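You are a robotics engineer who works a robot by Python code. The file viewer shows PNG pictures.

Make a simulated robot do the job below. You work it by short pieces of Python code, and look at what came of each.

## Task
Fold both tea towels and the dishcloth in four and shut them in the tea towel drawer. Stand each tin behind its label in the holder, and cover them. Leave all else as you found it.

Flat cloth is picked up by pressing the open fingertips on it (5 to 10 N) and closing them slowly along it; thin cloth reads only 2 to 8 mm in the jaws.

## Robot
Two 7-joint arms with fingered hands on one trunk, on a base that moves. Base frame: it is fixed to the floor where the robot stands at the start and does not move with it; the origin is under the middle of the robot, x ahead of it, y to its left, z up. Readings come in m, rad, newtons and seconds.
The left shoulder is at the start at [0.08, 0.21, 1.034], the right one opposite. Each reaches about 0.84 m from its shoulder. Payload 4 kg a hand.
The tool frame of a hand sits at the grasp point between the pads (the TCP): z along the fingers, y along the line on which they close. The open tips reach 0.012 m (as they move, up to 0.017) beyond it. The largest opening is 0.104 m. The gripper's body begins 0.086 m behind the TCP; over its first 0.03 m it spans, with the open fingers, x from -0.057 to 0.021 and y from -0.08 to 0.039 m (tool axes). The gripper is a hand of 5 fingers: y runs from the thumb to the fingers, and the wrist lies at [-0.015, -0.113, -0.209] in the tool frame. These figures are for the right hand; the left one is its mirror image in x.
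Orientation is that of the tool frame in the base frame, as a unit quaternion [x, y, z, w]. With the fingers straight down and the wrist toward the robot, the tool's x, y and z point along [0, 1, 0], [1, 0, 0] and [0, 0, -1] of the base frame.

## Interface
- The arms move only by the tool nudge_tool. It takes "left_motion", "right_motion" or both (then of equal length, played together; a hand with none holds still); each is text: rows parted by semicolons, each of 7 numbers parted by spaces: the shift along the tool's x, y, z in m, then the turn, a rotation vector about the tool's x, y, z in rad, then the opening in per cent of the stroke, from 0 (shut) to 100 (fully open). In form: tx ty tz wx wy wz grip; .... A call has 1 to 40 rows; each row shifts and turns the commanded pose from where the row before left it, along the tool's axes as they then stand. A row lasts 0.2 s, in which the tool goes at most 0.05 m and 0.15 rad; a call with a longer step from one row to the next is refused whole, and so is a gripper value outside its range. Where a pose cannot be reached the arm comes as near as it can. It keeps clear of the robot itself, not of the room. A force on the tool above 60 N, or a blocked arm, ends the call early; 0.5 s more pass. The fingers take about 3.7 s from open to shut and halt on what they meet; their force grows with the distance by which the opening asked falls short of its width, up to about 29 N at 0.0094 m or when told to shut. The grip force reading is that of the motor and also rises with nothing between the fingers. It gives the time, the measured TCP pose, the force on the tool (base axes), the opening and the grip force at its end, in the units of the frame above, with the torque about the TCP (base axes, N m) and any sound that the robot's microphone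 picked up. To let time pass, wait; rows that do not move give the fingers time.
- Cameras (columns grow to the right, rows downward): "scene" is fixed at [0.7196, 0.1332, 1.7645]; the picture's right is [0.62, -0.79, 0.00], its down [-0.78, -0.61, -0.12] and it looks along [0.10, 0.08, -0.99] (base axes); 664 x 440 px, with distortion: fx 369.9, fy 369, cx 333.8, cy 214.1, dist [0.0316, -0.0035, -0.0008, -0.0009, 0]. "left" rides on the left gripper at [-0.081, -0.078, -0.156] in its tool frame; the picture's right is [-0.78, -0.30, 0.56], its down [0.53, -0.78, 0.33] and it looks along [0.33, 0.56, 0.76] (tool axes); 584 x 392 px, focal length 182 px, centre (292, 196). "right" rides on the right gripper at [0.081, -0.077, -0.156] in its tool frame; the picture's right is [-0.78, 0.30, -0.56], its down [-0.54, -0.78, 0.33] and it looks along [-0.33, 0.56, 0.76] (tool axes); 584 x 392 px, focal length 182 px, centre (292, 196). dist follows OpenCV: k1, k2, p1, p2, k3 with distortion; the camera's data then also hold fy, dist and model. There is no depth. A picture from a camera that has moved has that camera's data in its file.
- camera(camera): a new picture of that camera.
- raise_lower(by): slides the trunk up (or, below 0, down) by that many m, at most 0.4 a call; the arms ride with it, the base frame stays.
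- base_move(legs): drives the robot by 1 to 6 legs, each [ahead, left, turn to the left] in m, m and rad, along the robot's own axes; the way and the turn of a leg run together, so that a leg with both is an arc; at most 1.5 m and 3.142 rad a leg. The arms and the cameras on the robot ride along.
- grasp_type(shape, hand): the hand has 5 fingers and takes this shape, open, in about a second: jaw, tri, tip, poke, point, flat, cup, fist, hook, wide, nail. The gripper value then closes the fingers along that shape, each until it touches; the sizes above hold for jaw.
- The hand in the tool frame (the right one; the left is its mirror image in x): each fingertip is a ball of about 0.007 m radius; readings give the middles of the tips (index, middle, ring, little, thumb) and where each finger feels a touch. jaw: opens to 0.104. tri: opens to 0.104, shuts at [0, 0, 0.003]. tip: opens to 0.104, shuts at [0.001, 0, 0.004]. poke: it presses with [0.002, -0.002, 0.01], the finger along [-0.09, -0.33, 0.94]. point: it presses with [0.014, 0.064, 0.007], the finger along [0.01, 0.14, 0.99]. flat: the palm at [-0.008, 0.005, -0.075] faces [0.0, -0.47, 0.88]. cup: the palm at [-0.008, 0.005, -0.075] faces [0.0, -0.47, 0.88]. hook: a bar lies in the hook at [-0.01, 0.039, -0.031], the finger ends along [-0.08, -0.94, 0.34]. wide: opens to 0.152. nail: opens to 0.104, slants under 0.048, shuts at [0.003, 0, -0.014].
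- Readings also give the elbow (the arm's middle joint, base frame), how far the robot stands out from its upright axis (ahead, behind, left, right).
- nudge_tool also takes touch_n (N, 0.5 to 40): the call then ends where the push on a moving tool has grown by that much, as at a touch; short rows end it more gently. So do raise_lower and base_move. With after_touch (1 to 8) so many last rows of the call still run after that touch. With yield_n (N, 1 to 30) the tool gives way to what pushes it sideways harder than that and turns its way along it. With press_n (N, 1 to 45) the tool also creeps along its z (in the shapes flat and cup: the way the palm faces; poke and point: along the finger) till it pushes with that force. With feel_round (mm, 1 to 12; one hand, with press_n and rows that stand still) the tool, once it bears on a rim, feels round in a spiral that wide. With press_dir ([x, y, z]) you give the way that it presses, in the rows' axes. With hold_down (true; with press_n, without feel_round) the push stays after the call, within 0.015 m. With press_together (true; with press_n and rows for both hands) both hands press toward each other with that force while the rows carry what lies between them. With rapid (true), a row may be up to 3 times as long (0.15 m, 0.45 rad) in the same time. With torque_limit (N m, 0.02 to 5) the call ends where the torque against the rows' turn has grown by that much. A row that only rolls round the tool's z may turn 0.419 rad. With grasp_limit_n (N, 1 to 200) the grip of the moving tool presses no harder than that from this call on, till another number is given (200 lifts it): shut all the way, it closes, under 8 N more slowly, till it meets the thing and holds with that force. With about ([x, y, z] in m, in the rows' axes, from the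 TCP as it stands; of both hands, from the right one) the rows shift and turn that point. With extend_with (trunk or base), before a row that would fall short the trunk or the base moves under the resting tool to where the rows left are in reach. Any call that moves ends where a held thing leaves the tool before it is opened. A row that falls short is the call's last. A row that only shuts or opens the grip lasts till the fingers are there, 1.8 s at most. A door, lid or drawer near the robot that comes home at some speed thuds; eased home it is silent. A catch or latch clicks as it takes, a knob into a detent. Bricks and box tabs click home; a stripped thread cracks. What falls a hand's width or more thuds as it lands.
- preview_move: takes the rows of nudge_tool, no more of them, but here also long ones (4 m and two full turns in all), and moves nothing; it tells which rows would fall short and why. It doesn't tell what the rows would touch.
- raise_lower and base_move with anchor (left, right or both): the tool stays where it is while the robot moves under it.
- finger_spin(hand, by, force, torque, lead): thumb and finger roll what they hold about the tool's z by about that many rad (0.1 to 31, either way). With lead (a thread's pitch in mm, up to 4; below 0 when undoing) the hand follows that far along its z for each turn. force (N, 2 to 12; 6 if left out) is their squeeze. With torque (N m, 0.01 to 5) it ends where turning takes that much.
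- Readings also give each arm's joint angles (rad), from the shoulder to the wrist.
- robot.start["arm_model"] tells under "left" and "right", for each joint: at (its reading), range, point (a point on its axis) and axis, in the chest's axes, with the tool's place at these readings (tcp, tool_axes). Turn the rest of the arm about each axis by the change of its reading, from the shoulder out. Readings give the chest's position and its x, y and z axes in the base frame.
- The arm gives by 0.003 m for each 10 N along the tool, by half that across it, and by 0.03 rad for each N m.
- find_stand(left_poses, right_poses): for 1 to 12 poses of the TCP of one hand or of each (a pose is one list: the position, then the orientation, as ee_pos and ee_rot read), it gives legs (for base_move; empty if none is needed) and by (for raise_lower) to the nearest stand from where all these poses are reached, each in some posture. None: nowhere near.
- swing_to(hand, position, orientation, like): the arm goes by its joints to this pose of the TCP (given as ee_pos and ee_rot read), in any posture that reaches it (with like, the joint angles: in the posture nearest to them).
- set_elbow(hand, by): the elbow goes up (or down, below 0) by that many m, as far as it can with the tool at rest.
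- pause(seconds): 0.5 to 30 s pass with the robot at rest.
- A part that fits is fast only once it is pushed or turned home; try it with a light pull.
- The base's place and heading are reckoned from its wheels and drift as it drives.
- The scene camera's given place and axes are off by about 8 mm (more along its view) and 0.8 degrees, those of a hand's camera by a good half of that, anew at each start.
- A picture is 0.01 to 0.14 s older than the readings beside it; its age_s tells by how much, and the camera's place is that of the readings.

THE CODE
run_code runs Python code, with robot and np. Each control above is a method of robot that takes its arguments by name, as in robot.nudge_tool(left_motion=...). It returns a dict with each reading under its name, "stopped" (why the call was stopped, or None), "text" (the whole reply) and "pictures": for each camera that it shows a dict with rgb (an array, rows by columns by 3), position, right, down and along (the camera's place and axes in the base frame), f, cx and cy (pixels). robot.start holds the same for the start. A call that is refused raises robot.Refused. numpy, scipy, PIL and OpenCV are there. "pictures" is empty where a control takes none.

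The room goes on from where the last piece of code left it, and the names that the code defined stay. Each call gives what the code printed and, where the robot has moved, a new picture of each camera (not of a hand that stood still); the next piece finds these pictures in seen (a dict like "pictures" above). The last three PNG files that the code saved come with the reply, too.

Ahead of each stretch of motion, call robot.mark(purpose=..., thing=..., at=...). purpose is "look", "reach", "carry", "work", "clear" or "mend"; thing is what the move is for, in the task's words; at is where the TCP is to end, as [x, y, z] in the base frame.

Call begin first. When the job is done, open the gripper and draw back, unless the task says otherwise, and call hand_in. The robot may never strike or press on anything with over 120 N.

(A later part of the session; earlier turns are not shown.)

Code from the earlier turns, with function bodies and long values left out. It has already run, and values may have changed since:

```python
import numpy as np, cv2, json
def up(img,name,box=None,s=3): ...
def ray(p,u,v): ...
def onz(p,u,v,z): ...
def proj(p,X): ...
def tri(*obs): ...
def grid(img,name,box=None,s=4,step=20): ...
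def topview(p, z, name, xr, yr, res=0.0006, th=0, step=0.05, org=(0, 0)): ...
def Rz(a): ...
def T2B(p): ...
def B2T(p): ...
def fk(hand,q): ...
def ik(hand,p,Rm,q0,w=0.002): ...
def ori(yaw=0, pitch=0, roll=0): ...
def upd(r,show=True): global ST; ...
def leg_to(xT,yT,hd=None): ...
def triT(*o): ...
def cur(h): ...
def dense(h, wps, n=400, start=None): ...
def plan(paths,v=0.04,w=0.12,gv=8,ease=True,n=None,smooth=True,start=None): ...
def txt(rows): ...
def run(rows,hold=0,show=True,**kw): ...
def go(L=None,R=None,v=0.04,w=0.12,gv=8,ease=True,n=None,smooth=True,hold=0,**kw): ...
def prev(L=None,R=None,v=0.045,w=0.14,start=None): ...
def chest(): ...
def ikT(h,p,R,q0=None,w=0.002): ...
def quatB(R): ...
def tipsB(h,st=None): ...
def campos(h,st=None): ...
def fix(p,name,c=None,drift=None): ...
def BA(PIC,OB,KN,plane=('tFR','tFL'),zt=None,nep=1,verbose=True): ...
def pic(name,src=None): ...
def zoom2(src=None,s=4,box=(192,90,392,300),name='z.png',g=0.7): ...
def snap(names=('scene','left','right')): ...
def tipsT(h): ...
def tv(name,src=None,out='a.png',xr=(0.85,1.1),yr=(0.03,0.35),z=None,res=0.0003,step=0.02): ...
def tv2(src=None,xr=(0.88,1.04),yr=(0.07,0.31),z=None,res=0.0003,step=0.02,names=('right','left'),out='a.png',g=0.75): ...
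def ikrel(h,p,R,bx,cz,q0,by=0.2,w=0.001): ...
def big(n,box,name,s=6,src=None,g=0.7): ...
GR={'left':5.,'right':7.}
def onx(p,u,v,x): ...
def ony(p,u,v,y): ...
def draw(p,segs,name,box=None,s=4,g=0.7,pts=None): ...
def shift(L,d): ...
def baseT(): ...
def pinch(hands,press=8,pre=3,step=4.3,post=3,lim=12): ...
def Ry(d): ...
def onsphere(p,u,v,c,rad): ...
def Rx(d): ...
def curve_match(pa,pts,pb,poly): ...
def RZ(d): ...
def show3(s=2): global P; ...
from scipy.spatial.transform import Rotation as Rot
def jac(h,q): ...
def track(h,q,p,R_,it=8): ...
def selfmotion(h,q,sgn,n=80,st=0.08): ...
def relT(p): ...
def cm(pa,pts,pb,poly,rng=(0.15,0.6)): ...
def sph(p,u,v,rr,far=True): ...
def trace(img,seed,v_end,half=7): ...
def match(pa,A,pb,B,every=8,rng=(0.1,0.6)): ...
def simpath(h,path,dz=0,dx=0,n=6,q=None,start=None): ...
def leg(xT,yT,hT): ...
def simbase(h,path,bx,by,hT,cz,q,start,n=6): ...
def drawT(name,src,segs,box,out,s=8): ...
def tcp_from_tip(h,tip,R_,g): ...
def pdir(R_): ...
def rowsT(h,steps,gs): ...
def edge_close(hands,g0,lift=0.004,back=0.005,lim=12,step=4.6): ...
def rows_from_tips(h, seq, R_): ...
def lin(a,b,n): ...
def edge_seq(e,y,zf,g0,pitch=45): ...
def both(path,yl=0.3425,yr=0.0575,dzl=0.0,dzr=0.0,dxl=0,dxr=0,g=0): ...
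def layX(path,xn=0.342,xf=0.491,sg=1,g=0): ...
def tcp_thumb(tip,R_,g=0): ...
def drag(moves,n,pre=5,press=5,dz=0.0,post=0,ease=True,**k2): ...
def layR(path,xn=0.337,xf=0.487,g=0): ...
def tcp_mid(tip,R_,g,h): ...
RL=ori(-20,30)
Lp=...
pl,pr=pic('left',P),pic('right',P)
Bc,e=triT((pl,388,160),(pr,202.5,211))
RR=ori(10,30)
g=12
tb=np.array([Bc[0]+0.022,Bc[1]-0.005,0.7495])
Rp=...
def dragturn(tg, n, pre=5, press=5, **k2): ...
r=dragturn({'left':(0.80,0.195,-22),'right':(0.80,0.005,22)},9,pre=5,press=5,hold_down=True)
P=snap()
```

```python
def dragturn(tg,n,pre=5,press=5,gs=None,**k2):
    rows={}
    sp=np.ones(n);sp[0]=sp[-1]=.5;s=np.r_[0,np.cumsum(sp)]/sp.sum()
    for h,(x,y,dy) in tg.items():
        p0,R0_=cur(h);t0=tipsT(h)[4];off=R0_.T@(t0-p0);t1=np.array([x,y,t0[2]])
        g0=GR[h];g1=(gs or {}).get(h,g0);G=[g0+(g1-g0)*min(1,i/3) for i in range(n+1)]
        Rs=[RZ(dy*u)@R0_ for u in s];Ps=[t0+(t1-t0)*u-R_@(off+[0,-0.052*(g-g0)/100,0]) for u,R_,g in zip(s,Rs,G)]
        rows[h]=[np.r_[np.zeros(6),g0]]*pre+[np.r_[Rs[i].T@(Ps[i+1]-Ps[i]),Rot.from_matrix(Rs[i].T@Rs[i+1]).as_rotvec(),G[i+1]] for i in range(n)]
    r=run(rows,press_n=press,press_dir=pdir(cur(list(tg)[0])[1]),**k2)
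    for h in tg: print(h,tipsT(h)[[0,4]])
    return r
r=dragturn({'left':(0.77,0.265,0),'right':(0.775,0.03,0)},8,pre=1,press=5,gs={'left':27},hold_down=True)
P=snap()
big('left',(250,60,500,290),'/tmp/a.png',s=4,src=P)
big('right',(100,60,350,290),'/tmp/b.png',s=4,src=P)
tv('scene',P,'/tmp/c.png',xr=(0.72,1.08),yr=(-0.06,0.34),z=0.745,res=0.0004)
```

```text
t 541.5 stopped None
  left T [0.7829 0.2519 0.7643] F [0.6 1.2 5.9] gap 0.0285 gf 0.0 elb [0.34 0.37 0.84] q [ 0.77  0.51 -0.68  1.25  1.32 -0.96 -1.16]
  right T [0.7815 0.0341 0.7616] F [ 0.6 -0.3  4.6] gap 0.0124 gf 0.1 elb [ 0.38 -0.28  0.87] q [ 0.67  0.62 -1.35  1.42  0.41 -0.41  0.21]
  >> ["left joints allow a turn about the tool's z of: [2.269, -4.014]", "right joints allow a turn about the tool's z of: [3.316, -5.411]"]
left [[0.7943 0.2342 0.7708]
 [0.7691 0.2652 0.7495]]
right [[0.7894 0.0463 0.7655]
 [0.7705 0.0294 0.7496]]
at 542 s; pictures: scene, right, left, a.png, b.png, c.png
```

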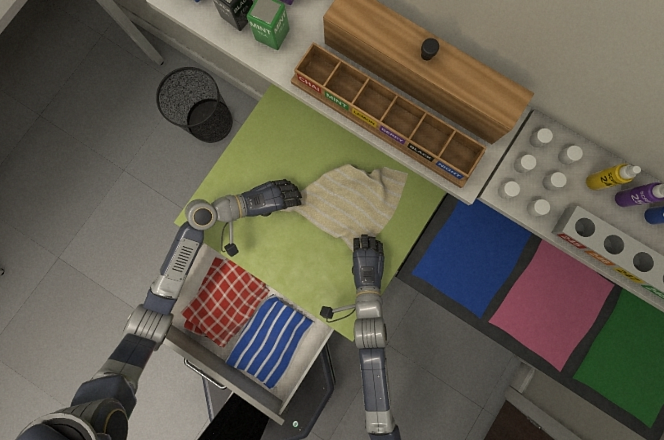

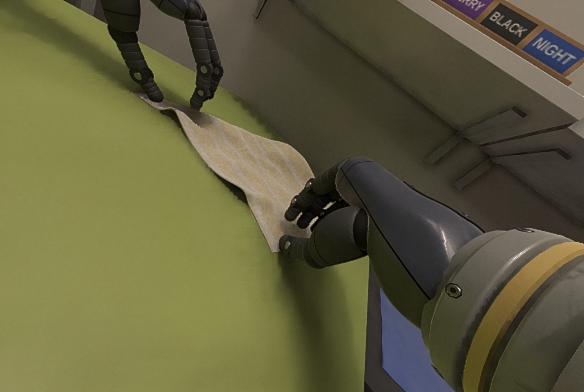

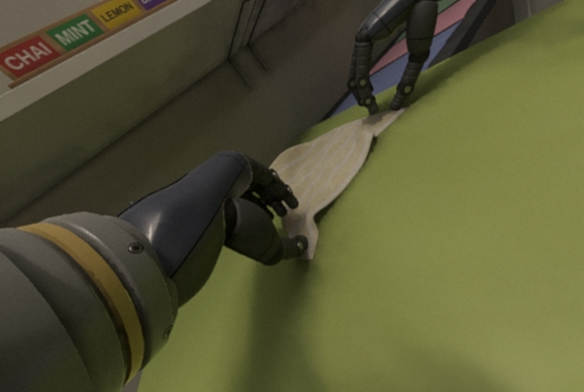

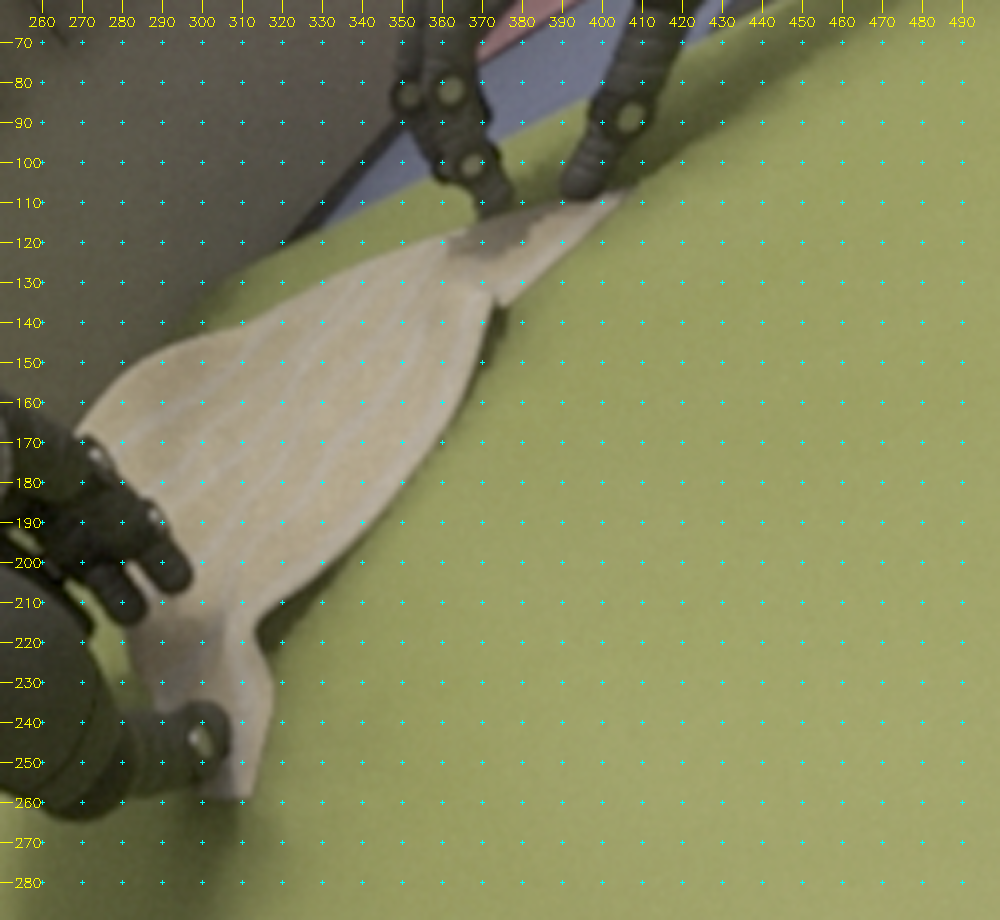

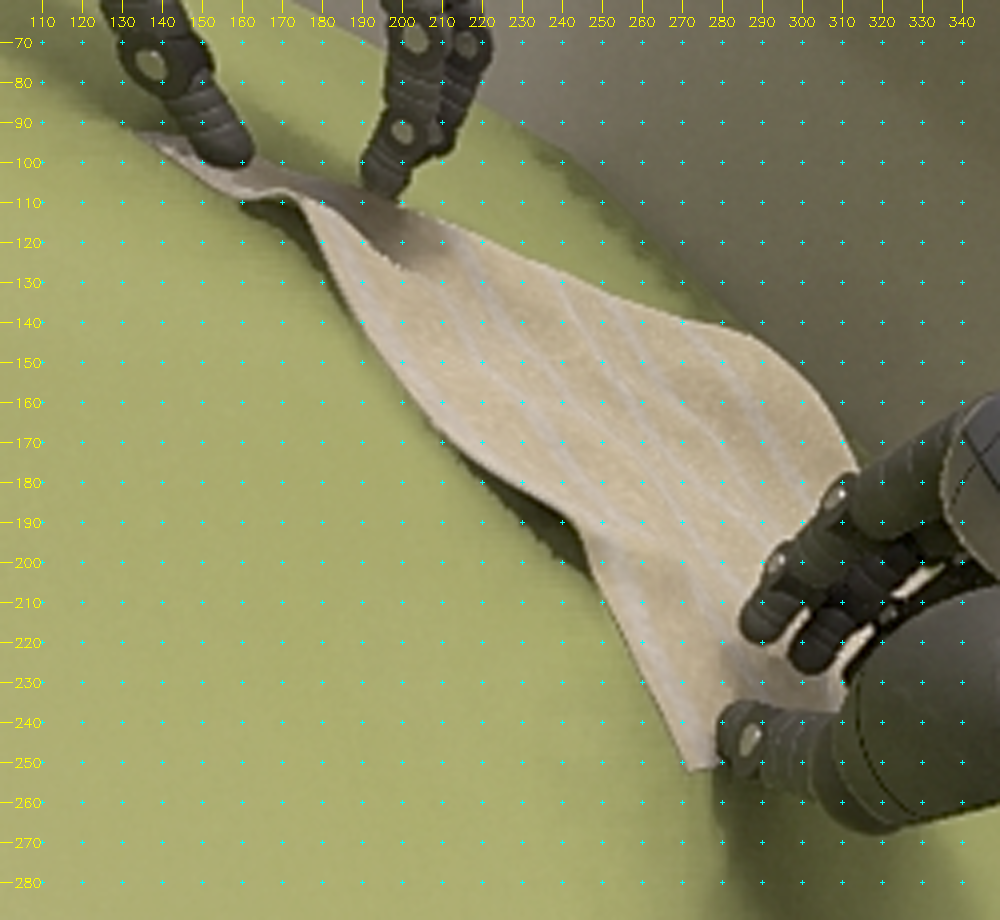

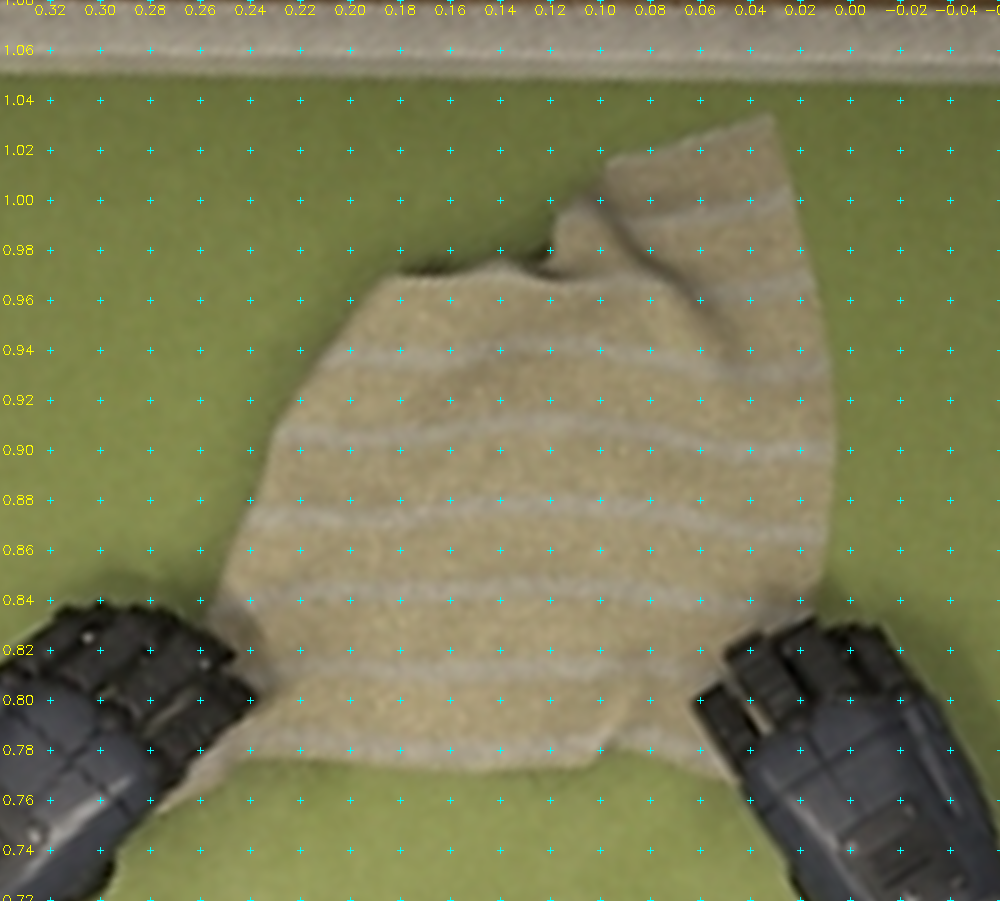

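```python
robot.mark(purpose='work',thing='dishcloth: draw it to the table edge',at=T2B([0.60,0.30,0.76]).tolist())
r=upd(robot.base_move(legs=[leg(0.03,0.185,0)],anchor='both')); print(baseT(),tipsT('left')[4],tipsT('right')[4])
if not r['stopped']:
    r=dragturn({'left':(0.615,0.303,0),'right':(0.615,0.068,0)},11,pre=2,press=5,hold_down=True)
    P=snap()
    tv('left',P,'/tmp/a.png',xr=(0.53,0.73),yr=(0.13,0.40),z=0.742,res=0.0003,step=0.01)
    tv('right',P,'/tmp/b.png',xr=(0.53,0.73),yr=(-0.02,0.25),z=0.742,res=0.0003,step=0.01)
    tv('scene',P,'/tmp/c.png',xr=(0.53,0.92),yr=(-0.02,0.38),z=0.745,res=0.0005)
```

```text
t 546.3 stopped None
  left T [0.7825 0.2556 0.7628] F [-1.6  2.   4.3] gap 0.0278 gf 0.0 elb [0.34 0.44 0.93] q [ 0.13  0.96 -0.52  0.47  1.57 -0.64 -1.34]
  right T [0.7818 0.0372 0.7594] F [-0.9  2.   3. ] gap 0.0127 gf 0.0 elb [ 0.38 -0.14  1.07] q [ 0.35  1.38 -2.41  0.62  1.08  0.42  0.92]
(array([0.0292, 0.1898]), np.float64(0.033741037717173517)) [0.7689 0.2675 0.7492] [0.7723 0.0312 0.7497]
t 549.4 stopped None
  left T [0.6291 0.2918 0.7623] F [0.8 0.8 5.8] gap 0.029 gf 0.0 elb [0.19 0.47 0.83] q [ 0.58  0.41 -0.67  1.37  1.12 -0.82 -0.97]
  right T [0.6246 0.0759 0.759 ] F [2.7 0.7 7. ] gap 0.0149 gf 0.0 elb [ 0.22 -0.22  0.92] q [ 0.99  0.84 -1.68  1.47  0.79 -0.24  0.06]
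  >> ["left joints allow a turn about the tool's z of: [2.618, -3.84]", "right joints allow a turn about the tool's z of: [3.491, -5.236]"]
left [[0.6405 0.2742 0.7688]
 [0.6169 0.3028 0.7499]]
right [[0.6326 0.0881 0.763 ]
 [0.6149 0.0705 0.7489]]
at 549 s; pictures: scene, right, left, a.png, b.png, c.png
```

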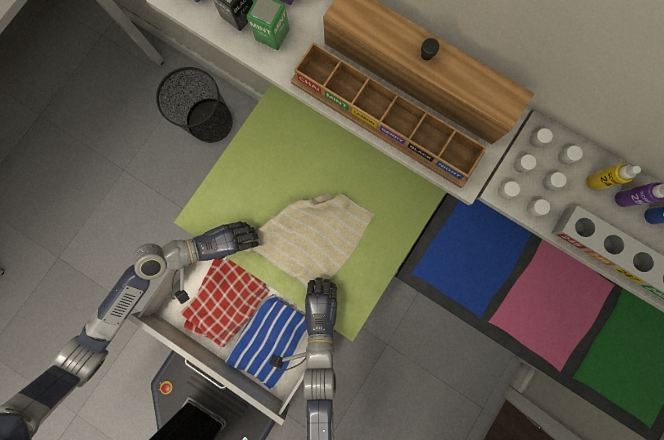

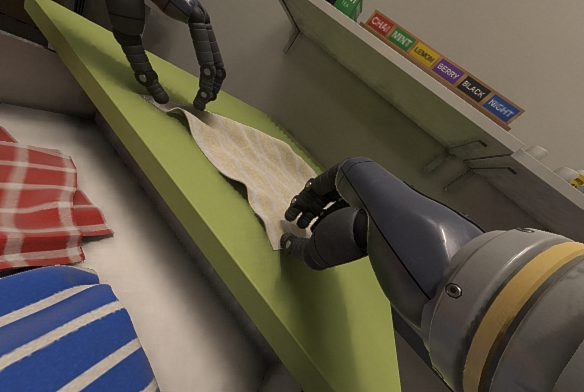

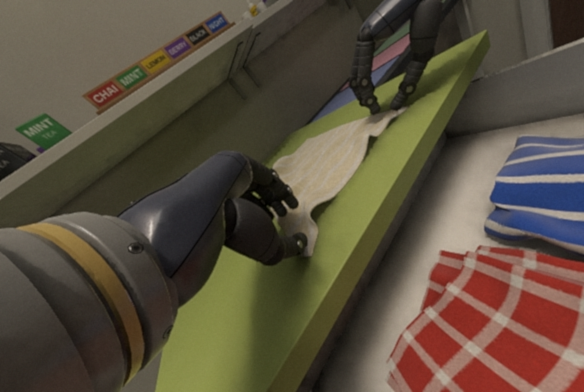

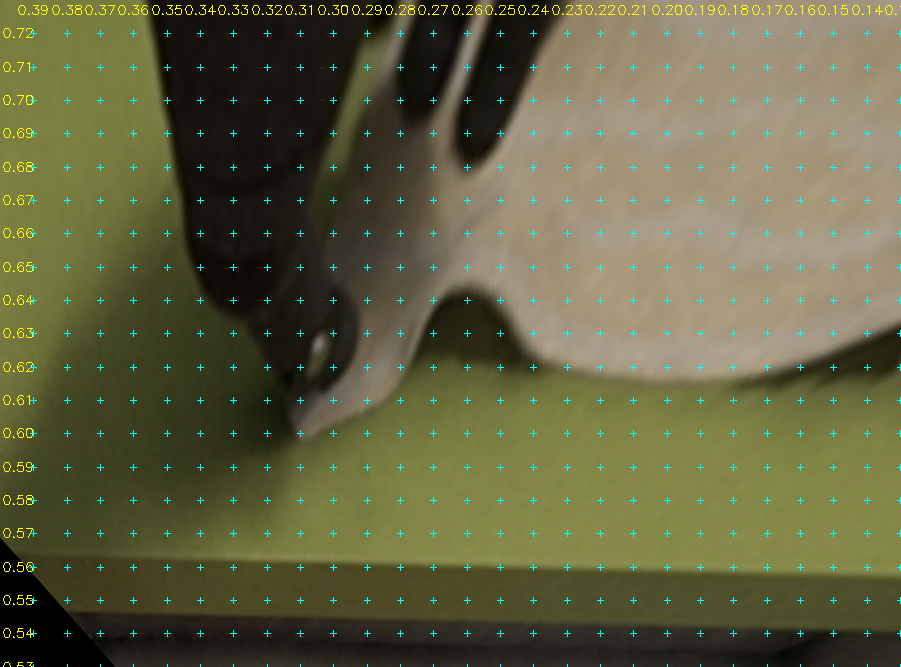

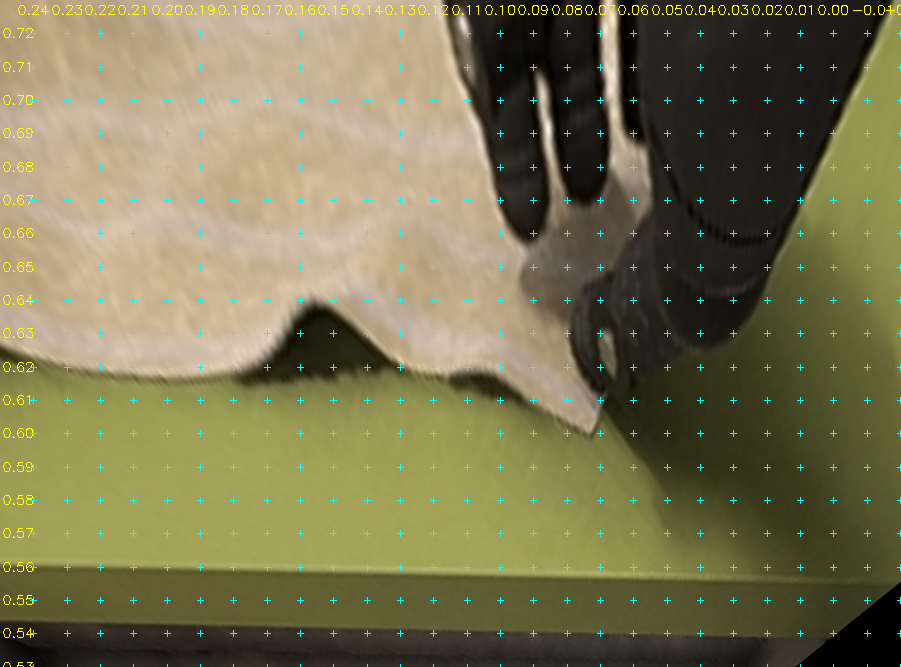

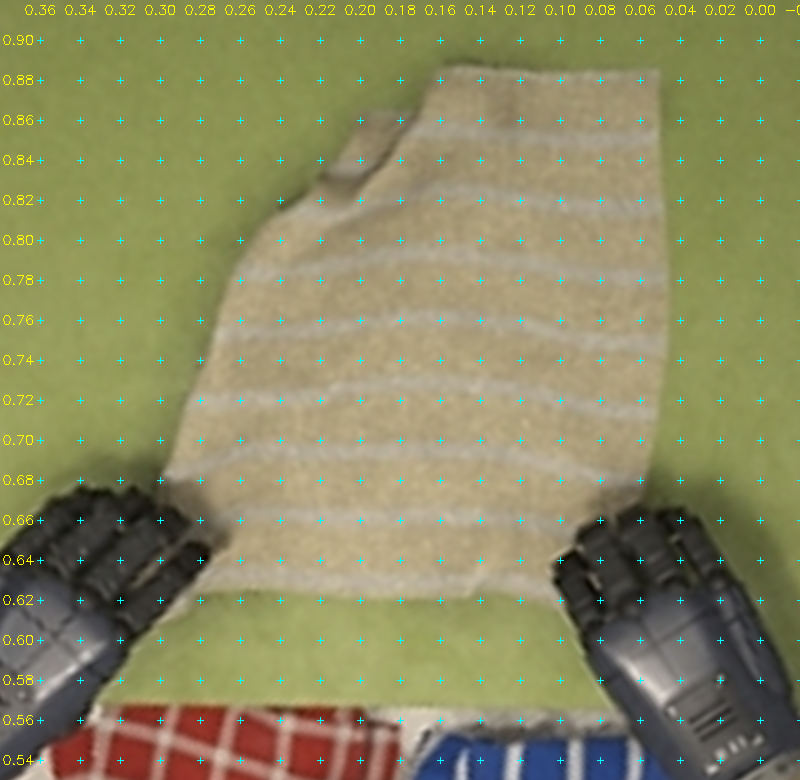

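```python
r=dragturn({'left':(0.579,0.324,0),'right':(0.575,0.069,0)},5,pre=1,press=5)
robot.mark(purpose='reach',thing='dishcloth: corners at the table edge',at=T2B([0.555,0.305,0.73]).tolist())
r=upd(robot.raise_lower(by=0.06))
P=snap()
tv('left',P,'/tmp/a.png',xr=(0.53,0.73),yr=(0.13,0.40),z=0.742,res=0.0003,step=0.01)
tv('right',P,'/tmp/b.png',xr=(0.53,0.73),yr=(-0.02,0.25),z=0.742,res=0.0003,step=0.01)
```

```text
t 551.1 stopped None
  left T [0.5903 0.3123 0.7632] F [1.  1.2 7.5] gap 0.0271 gf 0.2 elb [0.15 0.45 0.82] q [ 0.7   0.28 -0.65  1.51  1.08 -0.94 -1.02]
  right T [0.5846 0.0744 0.76  ] F [1.4 1.4 5.2] gap 0.0133 gf 0.0 elb [ 0.18 -0.22  0.9 ] q [ 1.16  0.76 -1.76  1.61  0.71 -0.3   0.04]
  >> ["left joints allow a turn about the tool's z of: [2.793, -3.491]", "right joints allow a turn about the tool's z of: [3.316, -5.236]"]
left [[0.6017 0.2947 0.7697]
 [0.5776 0.3232 0.7496]]
right [[0.5925 0.0866 0.764 ]
 [0.575  0.0683 0.7496]]
t 552.4 stopped None
  left T [0.5904 0.3131 0.8197] F [-0.5  2.1  0.7] gap 0.0268 gf 0.1 elb [0.15 0.45 0.88] q [ 0.7   0.27 -0.65  1.5   1.09 -0.94 -1.03]
  right T [0.5852 0.074  0.817 ] F [-0.4  1.7  0.2] gap 0.0141 gf 0.0 elb [ 0.18 -0.22  0.96] q [ 1.16  0.76 -1.76  1.61  0.71 -0.3   0.04]
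at 552 s; pictures: scene, right, left, a.png, b.png
```

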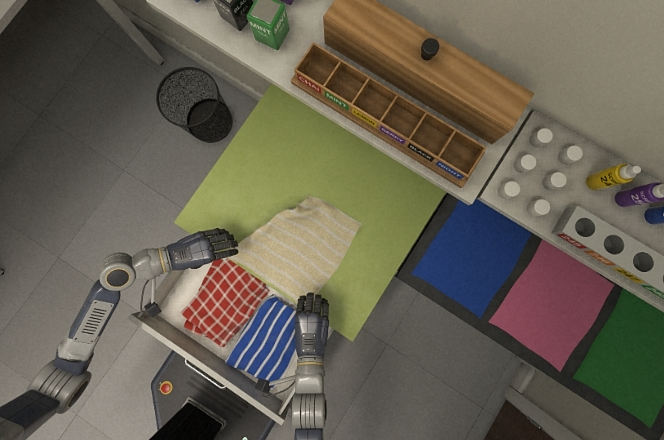

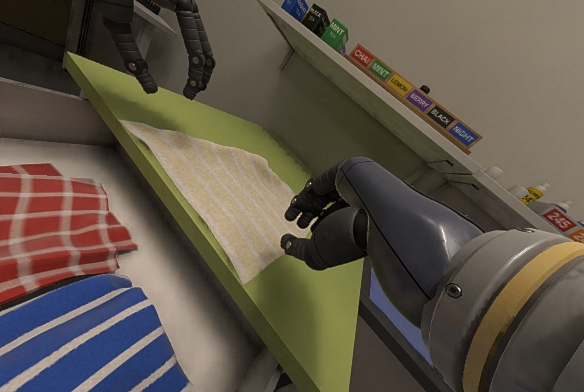

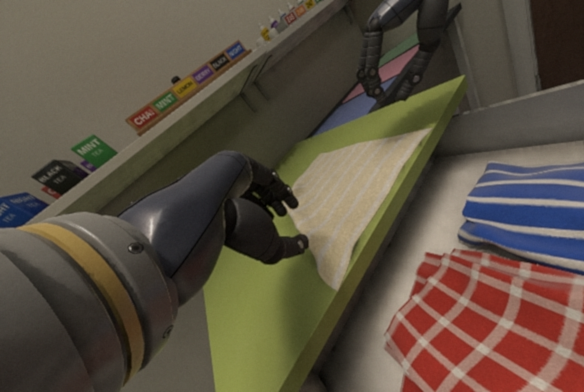

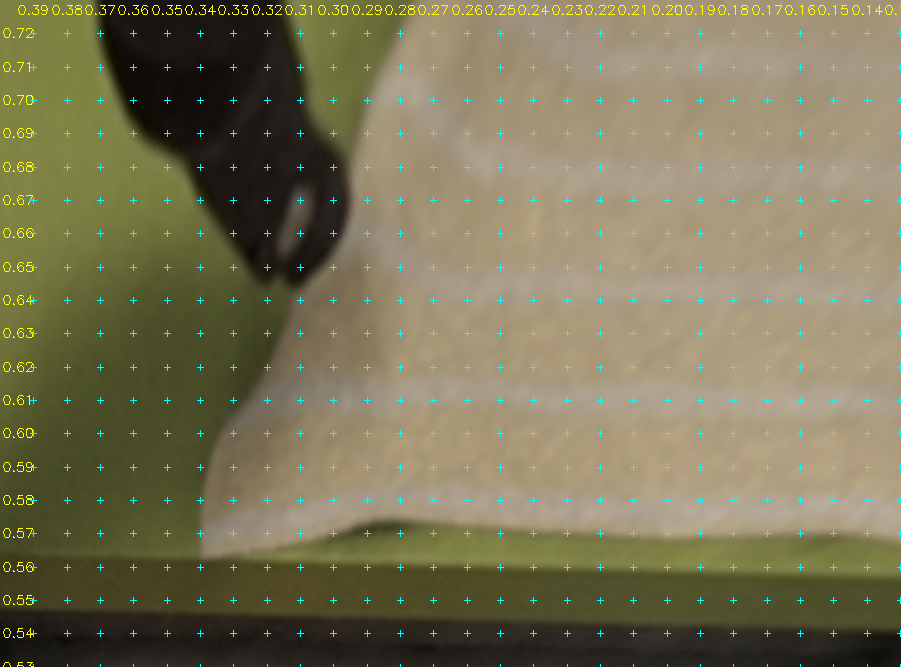

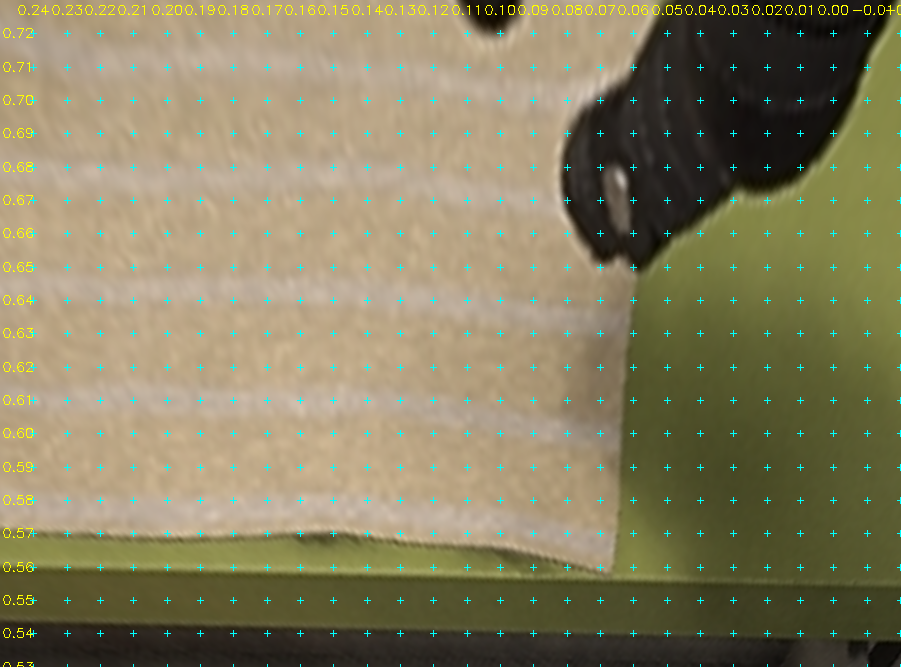

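```python
yL,yR=0.314,0.091; eL,eR=0.562,0.5573
RLe,RRe=ori(-6,45),ori(6,45);g0=52
Lp=[(tcp_from_tip('left',(0.592,yL,0.80),ori(-16,40),45),ori(-16,40),45),(tcp_from_tip('left',(0.591,yL,0.775),RLe,g0),RLe,g0),(tcp_from_tip('left',(0.592,yL,0.760),RLe,g0),RLe,g0)]
Rp=[(tcp_from_tip('right',(0.588,yR-0.004,0.80),ori(13,40),42),ori(13,40),42),(tcp_from_tip('right',(0.588,yR,0.775),RRe,g0),RRe,g0),(tcp_from_tip('right',(0.589,yR,0.760),RRe,g0),RRe,g0)]
r=prev(L=Lp,R=Rp);print(np.round(simpath('left',Lp),2),np.round(simpath('right',Rp),2))
if 'fall short' not in r['text']:
    r=go(L=Lp,R=Rp,v=0.025,gv=6)
    kw={}
    for h,e,y,x0,R_ in [('left',eL,yL,0.592,RLe),('right',eR,yR,0.589,RRe)]:
        seq=[((x0,y,z),g0) for z in (0.754,0.749,0.7468,0.7465)]
        seq+=[(p,float(g)) for p,g in zip(lin((x0,y,0.7465),(e+0.015,y,0.7465),4),lin(g0,40,4))]
        kw[h+'_motion']=rows_from_tips(h,seq,R_)
    robot.mark(purpose='work',thing='dishcloth: hem over the table edge',at=T2B(tcp_from_tip('left',(0.577,yL,0.7465),RLe,40)).tolist())
    r=upd(robot.nudge_tool(**kw))
    print(tipsT('left'),tipsT('right'))
    P=snap()
    big('left',(220,140,400,320),'/tmp/a.png',s=5,src=P)
    big('right',(190,140,370,320),'/tmp/b.png',s=5,src=P)
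```

```text
every row is in reach
left fingertips at the last pose, as now bent (base frame): [[0.553, 0.358, 0.751], [0.554, 0.375, 0.751], [0.552, 0.392, 0.754], [0.544, 0.407, 0.763], [0.522, 0.364, 0.72]]
right fingertips at the last pose, as now bent (base frame): [[0.563, 0.145, 0.745], [0.567, 0.129, 0.746], [0.567, 0.111, 0.749], [0.563, 0.096, 0.759], [0.544, 0.135, 0.726]]
[[ 0.7   0.28 -0.65  1.5   1.09 -0.93 -1.03]
 [ 0.73 -0.15 -0.63  1.59  1.12 -0.39 -1.27]
 [ 0.96 -0.27 -0.85  1.45  2.08 -0.23 -2.32]
 [ 1.06 -0.27 -0.91  1.39  2.14 -0.28 -2.41]] [[ 1.15  0.75 -1.75  1.6   0.7  -0.3   0.04]
 [ 2.28  0.15 -2.54  1.6  -0.16 -0.14  0.25]
 [ 4.13  0.29 -4.09  1.44 -0.78  0.18  0.51]
 [ 4.21  0.3  -4.13  1.38 -0.76  0.24  0.47]]
t 555.3 stopped None
  left T [0.5658 0.3159 0.739 ] F [-1.6  1.9  1.3] gap 0.0536 gf 0.1 elb [0.05 0.33 0.89] q [ 1.06 -0.28 -0.91  1.4   2.14 -0.28 -2.41]
  right T [0.5618 0.0879 0.7383] F [0.8 1.3 1.2] gap 0.0528 gf 0.0 elb [ 0.09 -0.1   0.88] q [ 1.68  0.23 -2.25  1.39 -1.75 -0.44  2.03]
  >> ["left joints allow a turn about the tool's z of: [5.236, -1.396]", "right joints allow a turn about the tool's z of: [2.269, -2.094]"]
t 557.3 stopped None
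  left T [0.555  0.3163 0.7294] F [0.7 3.6 1.1] gap 0.0415 gf 0.0 elb [0.05 0.32 0.89] q [ 1.06 -0.31 -0.86  1.38  2.12 -0.34 -2.44]
  right T [0.5507 0.0883 0.7304] F [1.3 2.5 2.9] gap 0.0415 gf 0.1 elb [ 0.1  -0.13  0.89] q [ 1.51  0.32 -2.24  1.38 -1.64 -0.58  2.06]
[[0.5787 0.3085 0.7478]
 [0.5809 0.3246 0.7484]
 [0.5759 0.342  0.7482]
 [0.5714 0.3576 0.7581]
 [0.5403 0.3188 0.7126]] [[0.5723 0.0967 0.7483]
 [0.5751 0.079  0.7474]
 [0.5726 0.0625 0.7484]
 [0.5689 0.0474 0.76  ]
 [0.5354 0.0864 0.7114]]
at 557 s; pictures: scene, right, left, a.png, b.png
```

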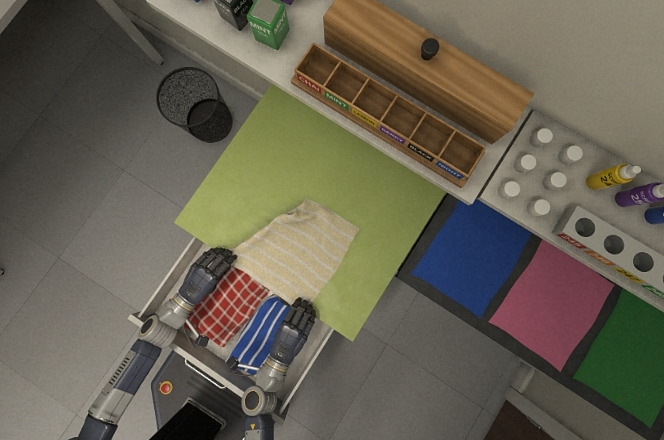

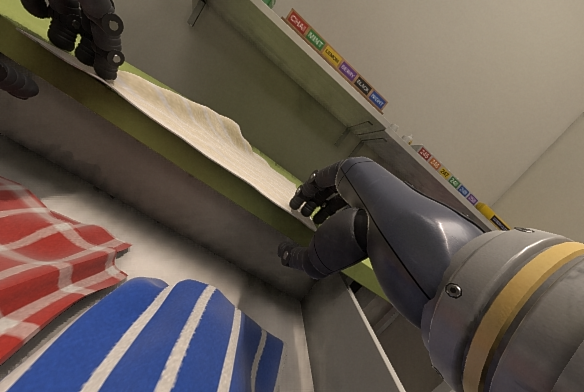

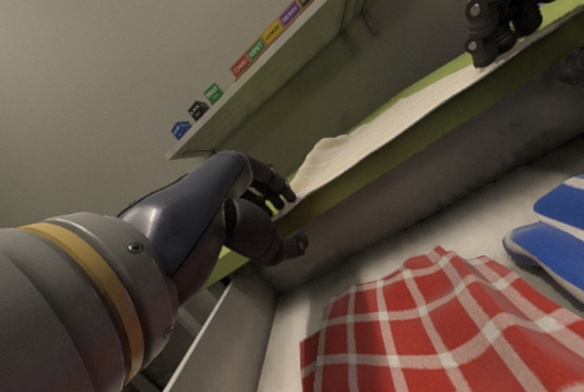

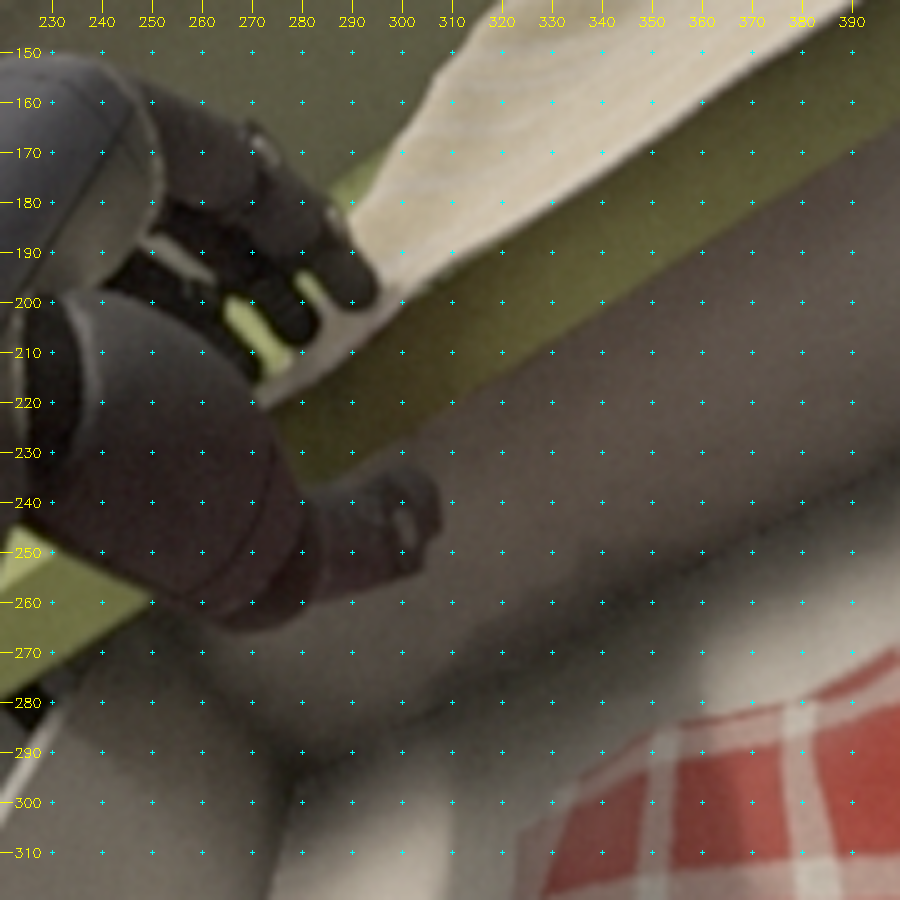

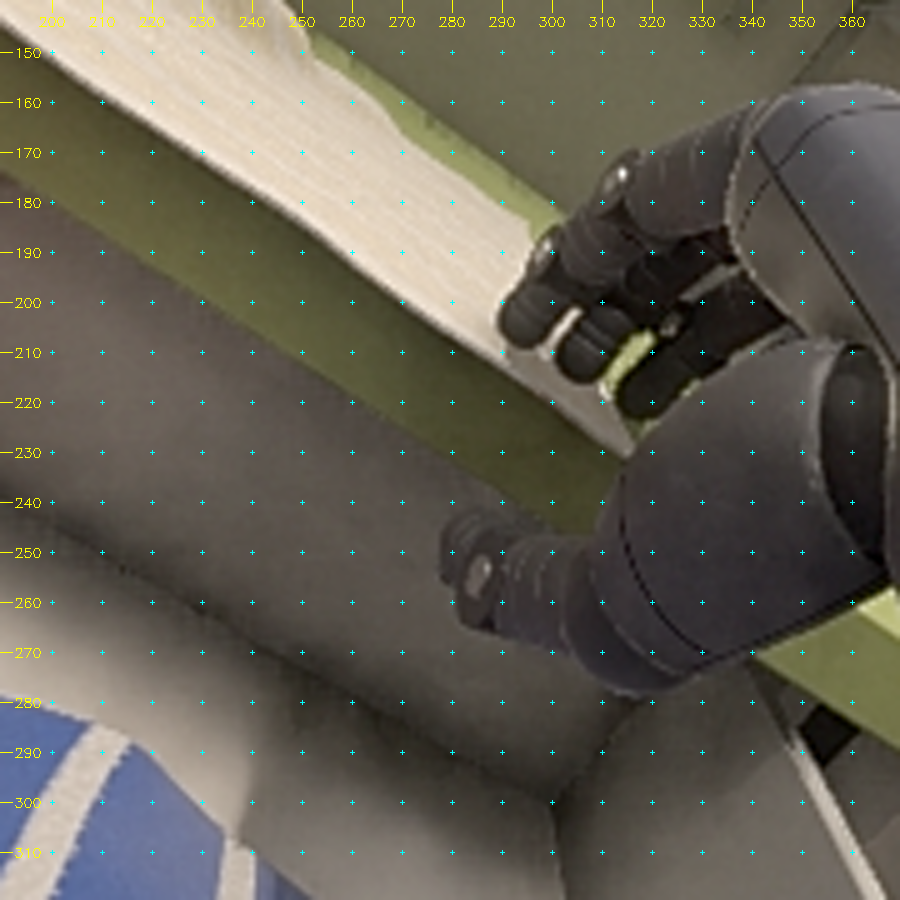

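```python
pl,pr,ps=pic('left',P),pic('right',P),pic('scene',P)
print([np.round(B2T(onz(pl,*uv,0.742)),4) for uv in [(272,221),(285,213.5),(297,203.5),(330,181.5),(370,154)]])
print([np.round(B2T(onz(pr,*uv,0.742)),4) for uv in [(315,231),(295,215),(270,199.5),(230,172)]])
big('right',(0,0,160,130),'/tmp/a.png',s=6,src=P)
big('left',(430,0,584,120),'/tmp/b.png',s=6,src=P)
tv('scene',P,'/tmp/c.png',xr=(0.5,0.7),yr=(0.02,0.38),z=0.742,res=0.0004,step=0.01)
```

```text
[array([0.5553, 0.3337, 0.742 ]), array([0.5491, 0.3148, 0.742 ]), array([0.5556, 0.3002, 0.742 ]), array([0.5519, 0.2603, 0.742 ]), array([0.5508, 0.218 , 0.742 ])]
[array([0.5484, 0.0672, 0.742 ]), array([0.5575, 0.0922, 0.742 ]), array([0.5526, 0.1242, 0.742 ]), array([0.5543, 0.1699, 0.742 ])]
at 557 s; pictures: a.png, b.png, c.png
```

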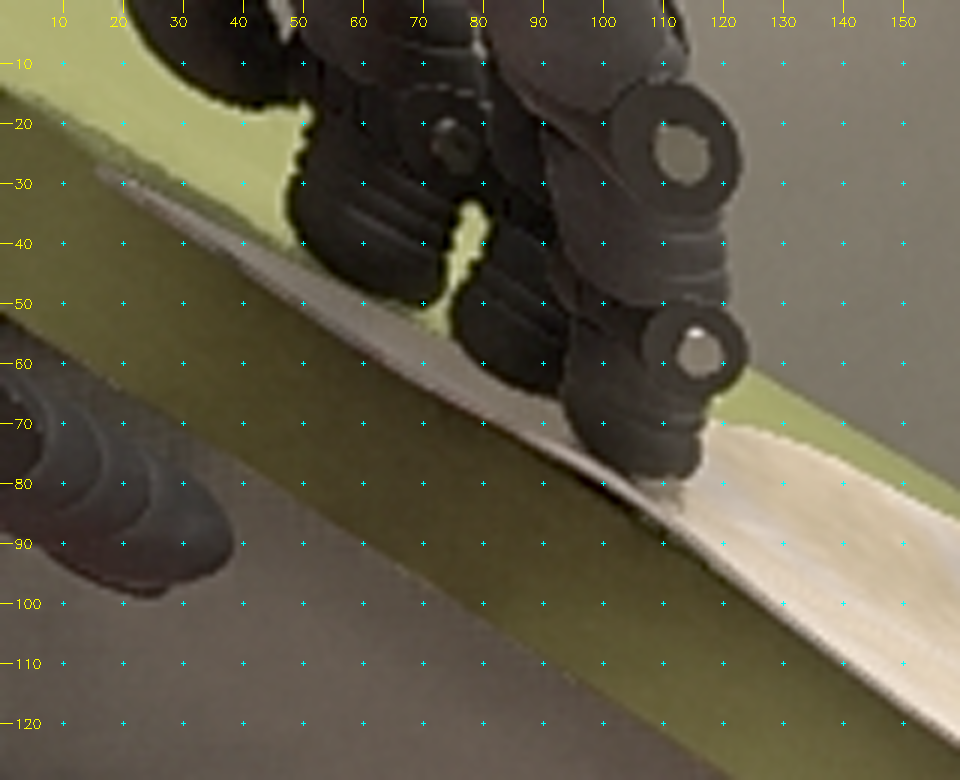

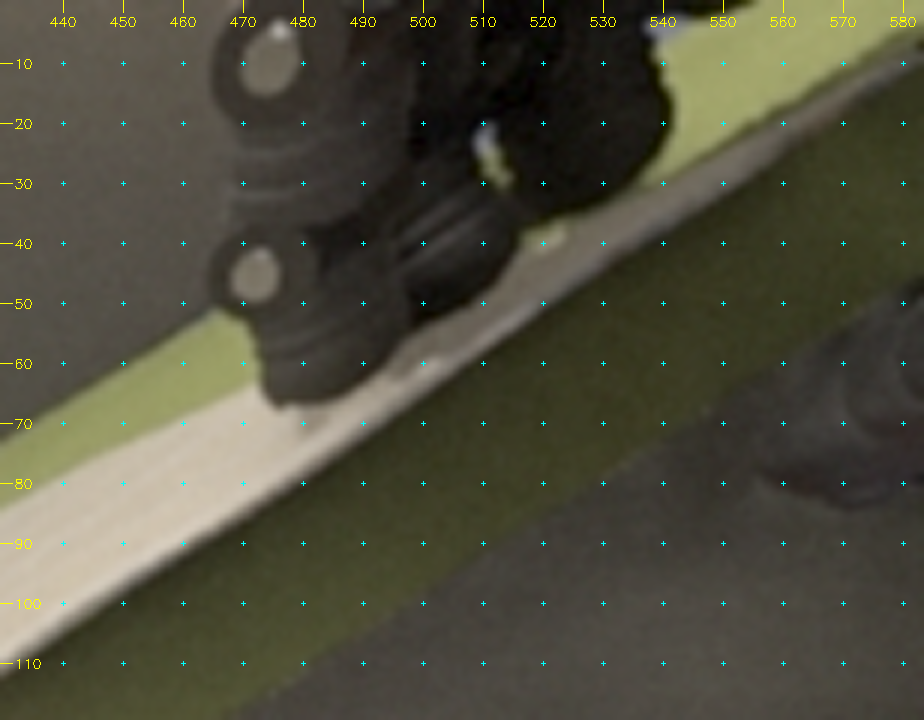

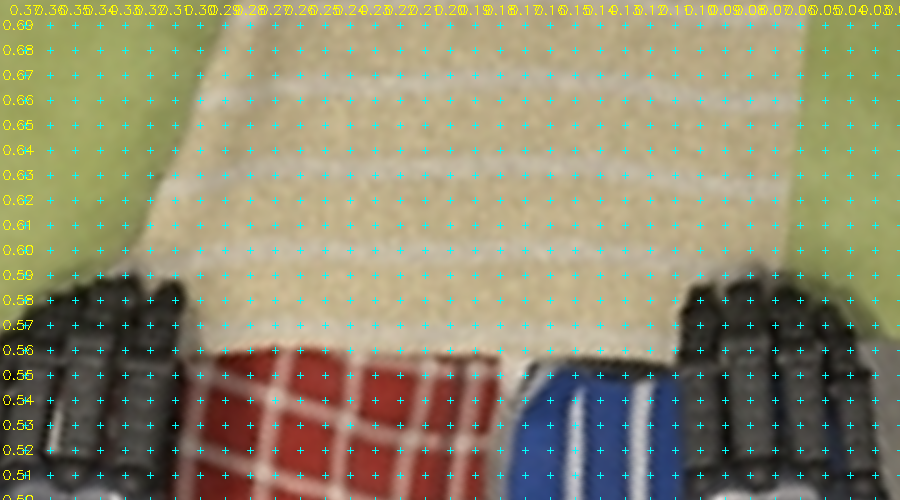

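```python
kw={}
for h,e,y,R_ in [('left',eL+0.0005,yL,RLe),('right',eR+0.0002,yR,RRe)]:
    kw[h+'_motion']=rows_from_tips(h,edge_seq(e,y,0.7472,40),R_)
robot.mark(purpose='work',thing='dishcloth: pinch both corners',at=T2B([0.555,yL,0.748]).tolist())
r=upd(robot.nudge_tool(grasp_limit_n=12,**kw))
print(tipsT('left'),tipsT('right'))
P=snap()
big('left',(220,140,400,320),'/tmp/a.png',s=5,src=P)
big('right',(190,140,370,320),'/tmp/b.png',s=5,src=P)
A=dict(L=[((0.556,0.315,0.79),ori(-6,39),0),((0.565,0.315,0.88),ori(-6,27),0),((0.58,0.315,0.97),ori(-6,20),0)],R=[((0.553,0.09,0.79),ori(6,39),0),((0.565,0.09,0.88),ori(6,27),0),((0.58,0.09,0.97),ori(6,20),0)])
r=prev(**A); print(np.round(simpath('left',A['L']),2),np.round(simpath('right',A['R']),2))
```

```text
t 560.4 stopped None
  left T [0.5542 0.3147 0.7493] F [-0.8  3.4  1.4] gap 0.0 gf 12.4 elb [0.04 0.32 0.89] q [ 0.96 -0.31 -0.81  1.46  2.05 -0.27 -2.34]
  right T [0.5497 0.0901 0.7493] F [1.8 1.9 0.9] gap 0.0 gf 11.6 elb [ 0.1  -0.13  0.9 ] q [ 1.52  0.35 -2.26  1.46 -1.53 -0.58  1.94]
[[0.5619 0.3081 0.7494]
 [0.5637 0.3244 0.7498]
 [0.5567 0.3424 0.7494]
 [0.5519 0.3581 0.759 ]
 [0.5521 0.3151 0.7414]] [[0.5557 0.0965 0.7491]
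 [0.5581 0.0808 0.7517]
 [0.5523 0.0621 0.7474]
 [0.5473 0.0468 0.7593]
 [0.5469 0.0898 0.7405]]
left hand would fall short: row 5 (row 5: joint 1 at its end (1 is at the shoulder); short by 0.046 m and 0.07 rad; another posture of the arm reaches the last pose; with extend_with the robot looks for a place from which the rows are in reach)
left fingertips at the last pose, as now bent (base frame): [[0.557, 0.358, 0.967], [0.556, 0.376, 0.967], [0.55, 0.393, 0.969], [0.548, 0.409, 0.981], [0.545, 0.365, 0.963]]
right fingertips at the last pose, as now bent (base frame): [[0.574, 0.148, 0.967], [0.579, 0.132, 0.968], [0.573, 0.114, 0.968], [0.575, 0.099, 0.982], [0.563, 0.14, 0.963]]
[[ 0.96 -0.31 -0.81  1.46  2.05 -0.27 -2.33]
 [-0.49 -0.17  0.25  1.67  2.52  0.22 -2.46]
 [-0.67  0.07  0.52  1.93  3.06  0.88 -3.1 ]
 [-0.59  0.48  0.51  1.96  3.    1.38 -3.29]] [[ 1.51  0.34 -2.25  1.45 -1.53 -0.58  1.94]
 [ 1.54  0.33 -2.18  1.65 -1.   -0.54  1.36]
 [ 0.93  0.41 -1.49  1.9  -0.21 -0.98  0.69]
 [ 0.59  0.79 -1.13  1.93  0.17 -1.39  0.7 ]]
at 561 s; pictures: scene, right, left, a.png, b.png
```

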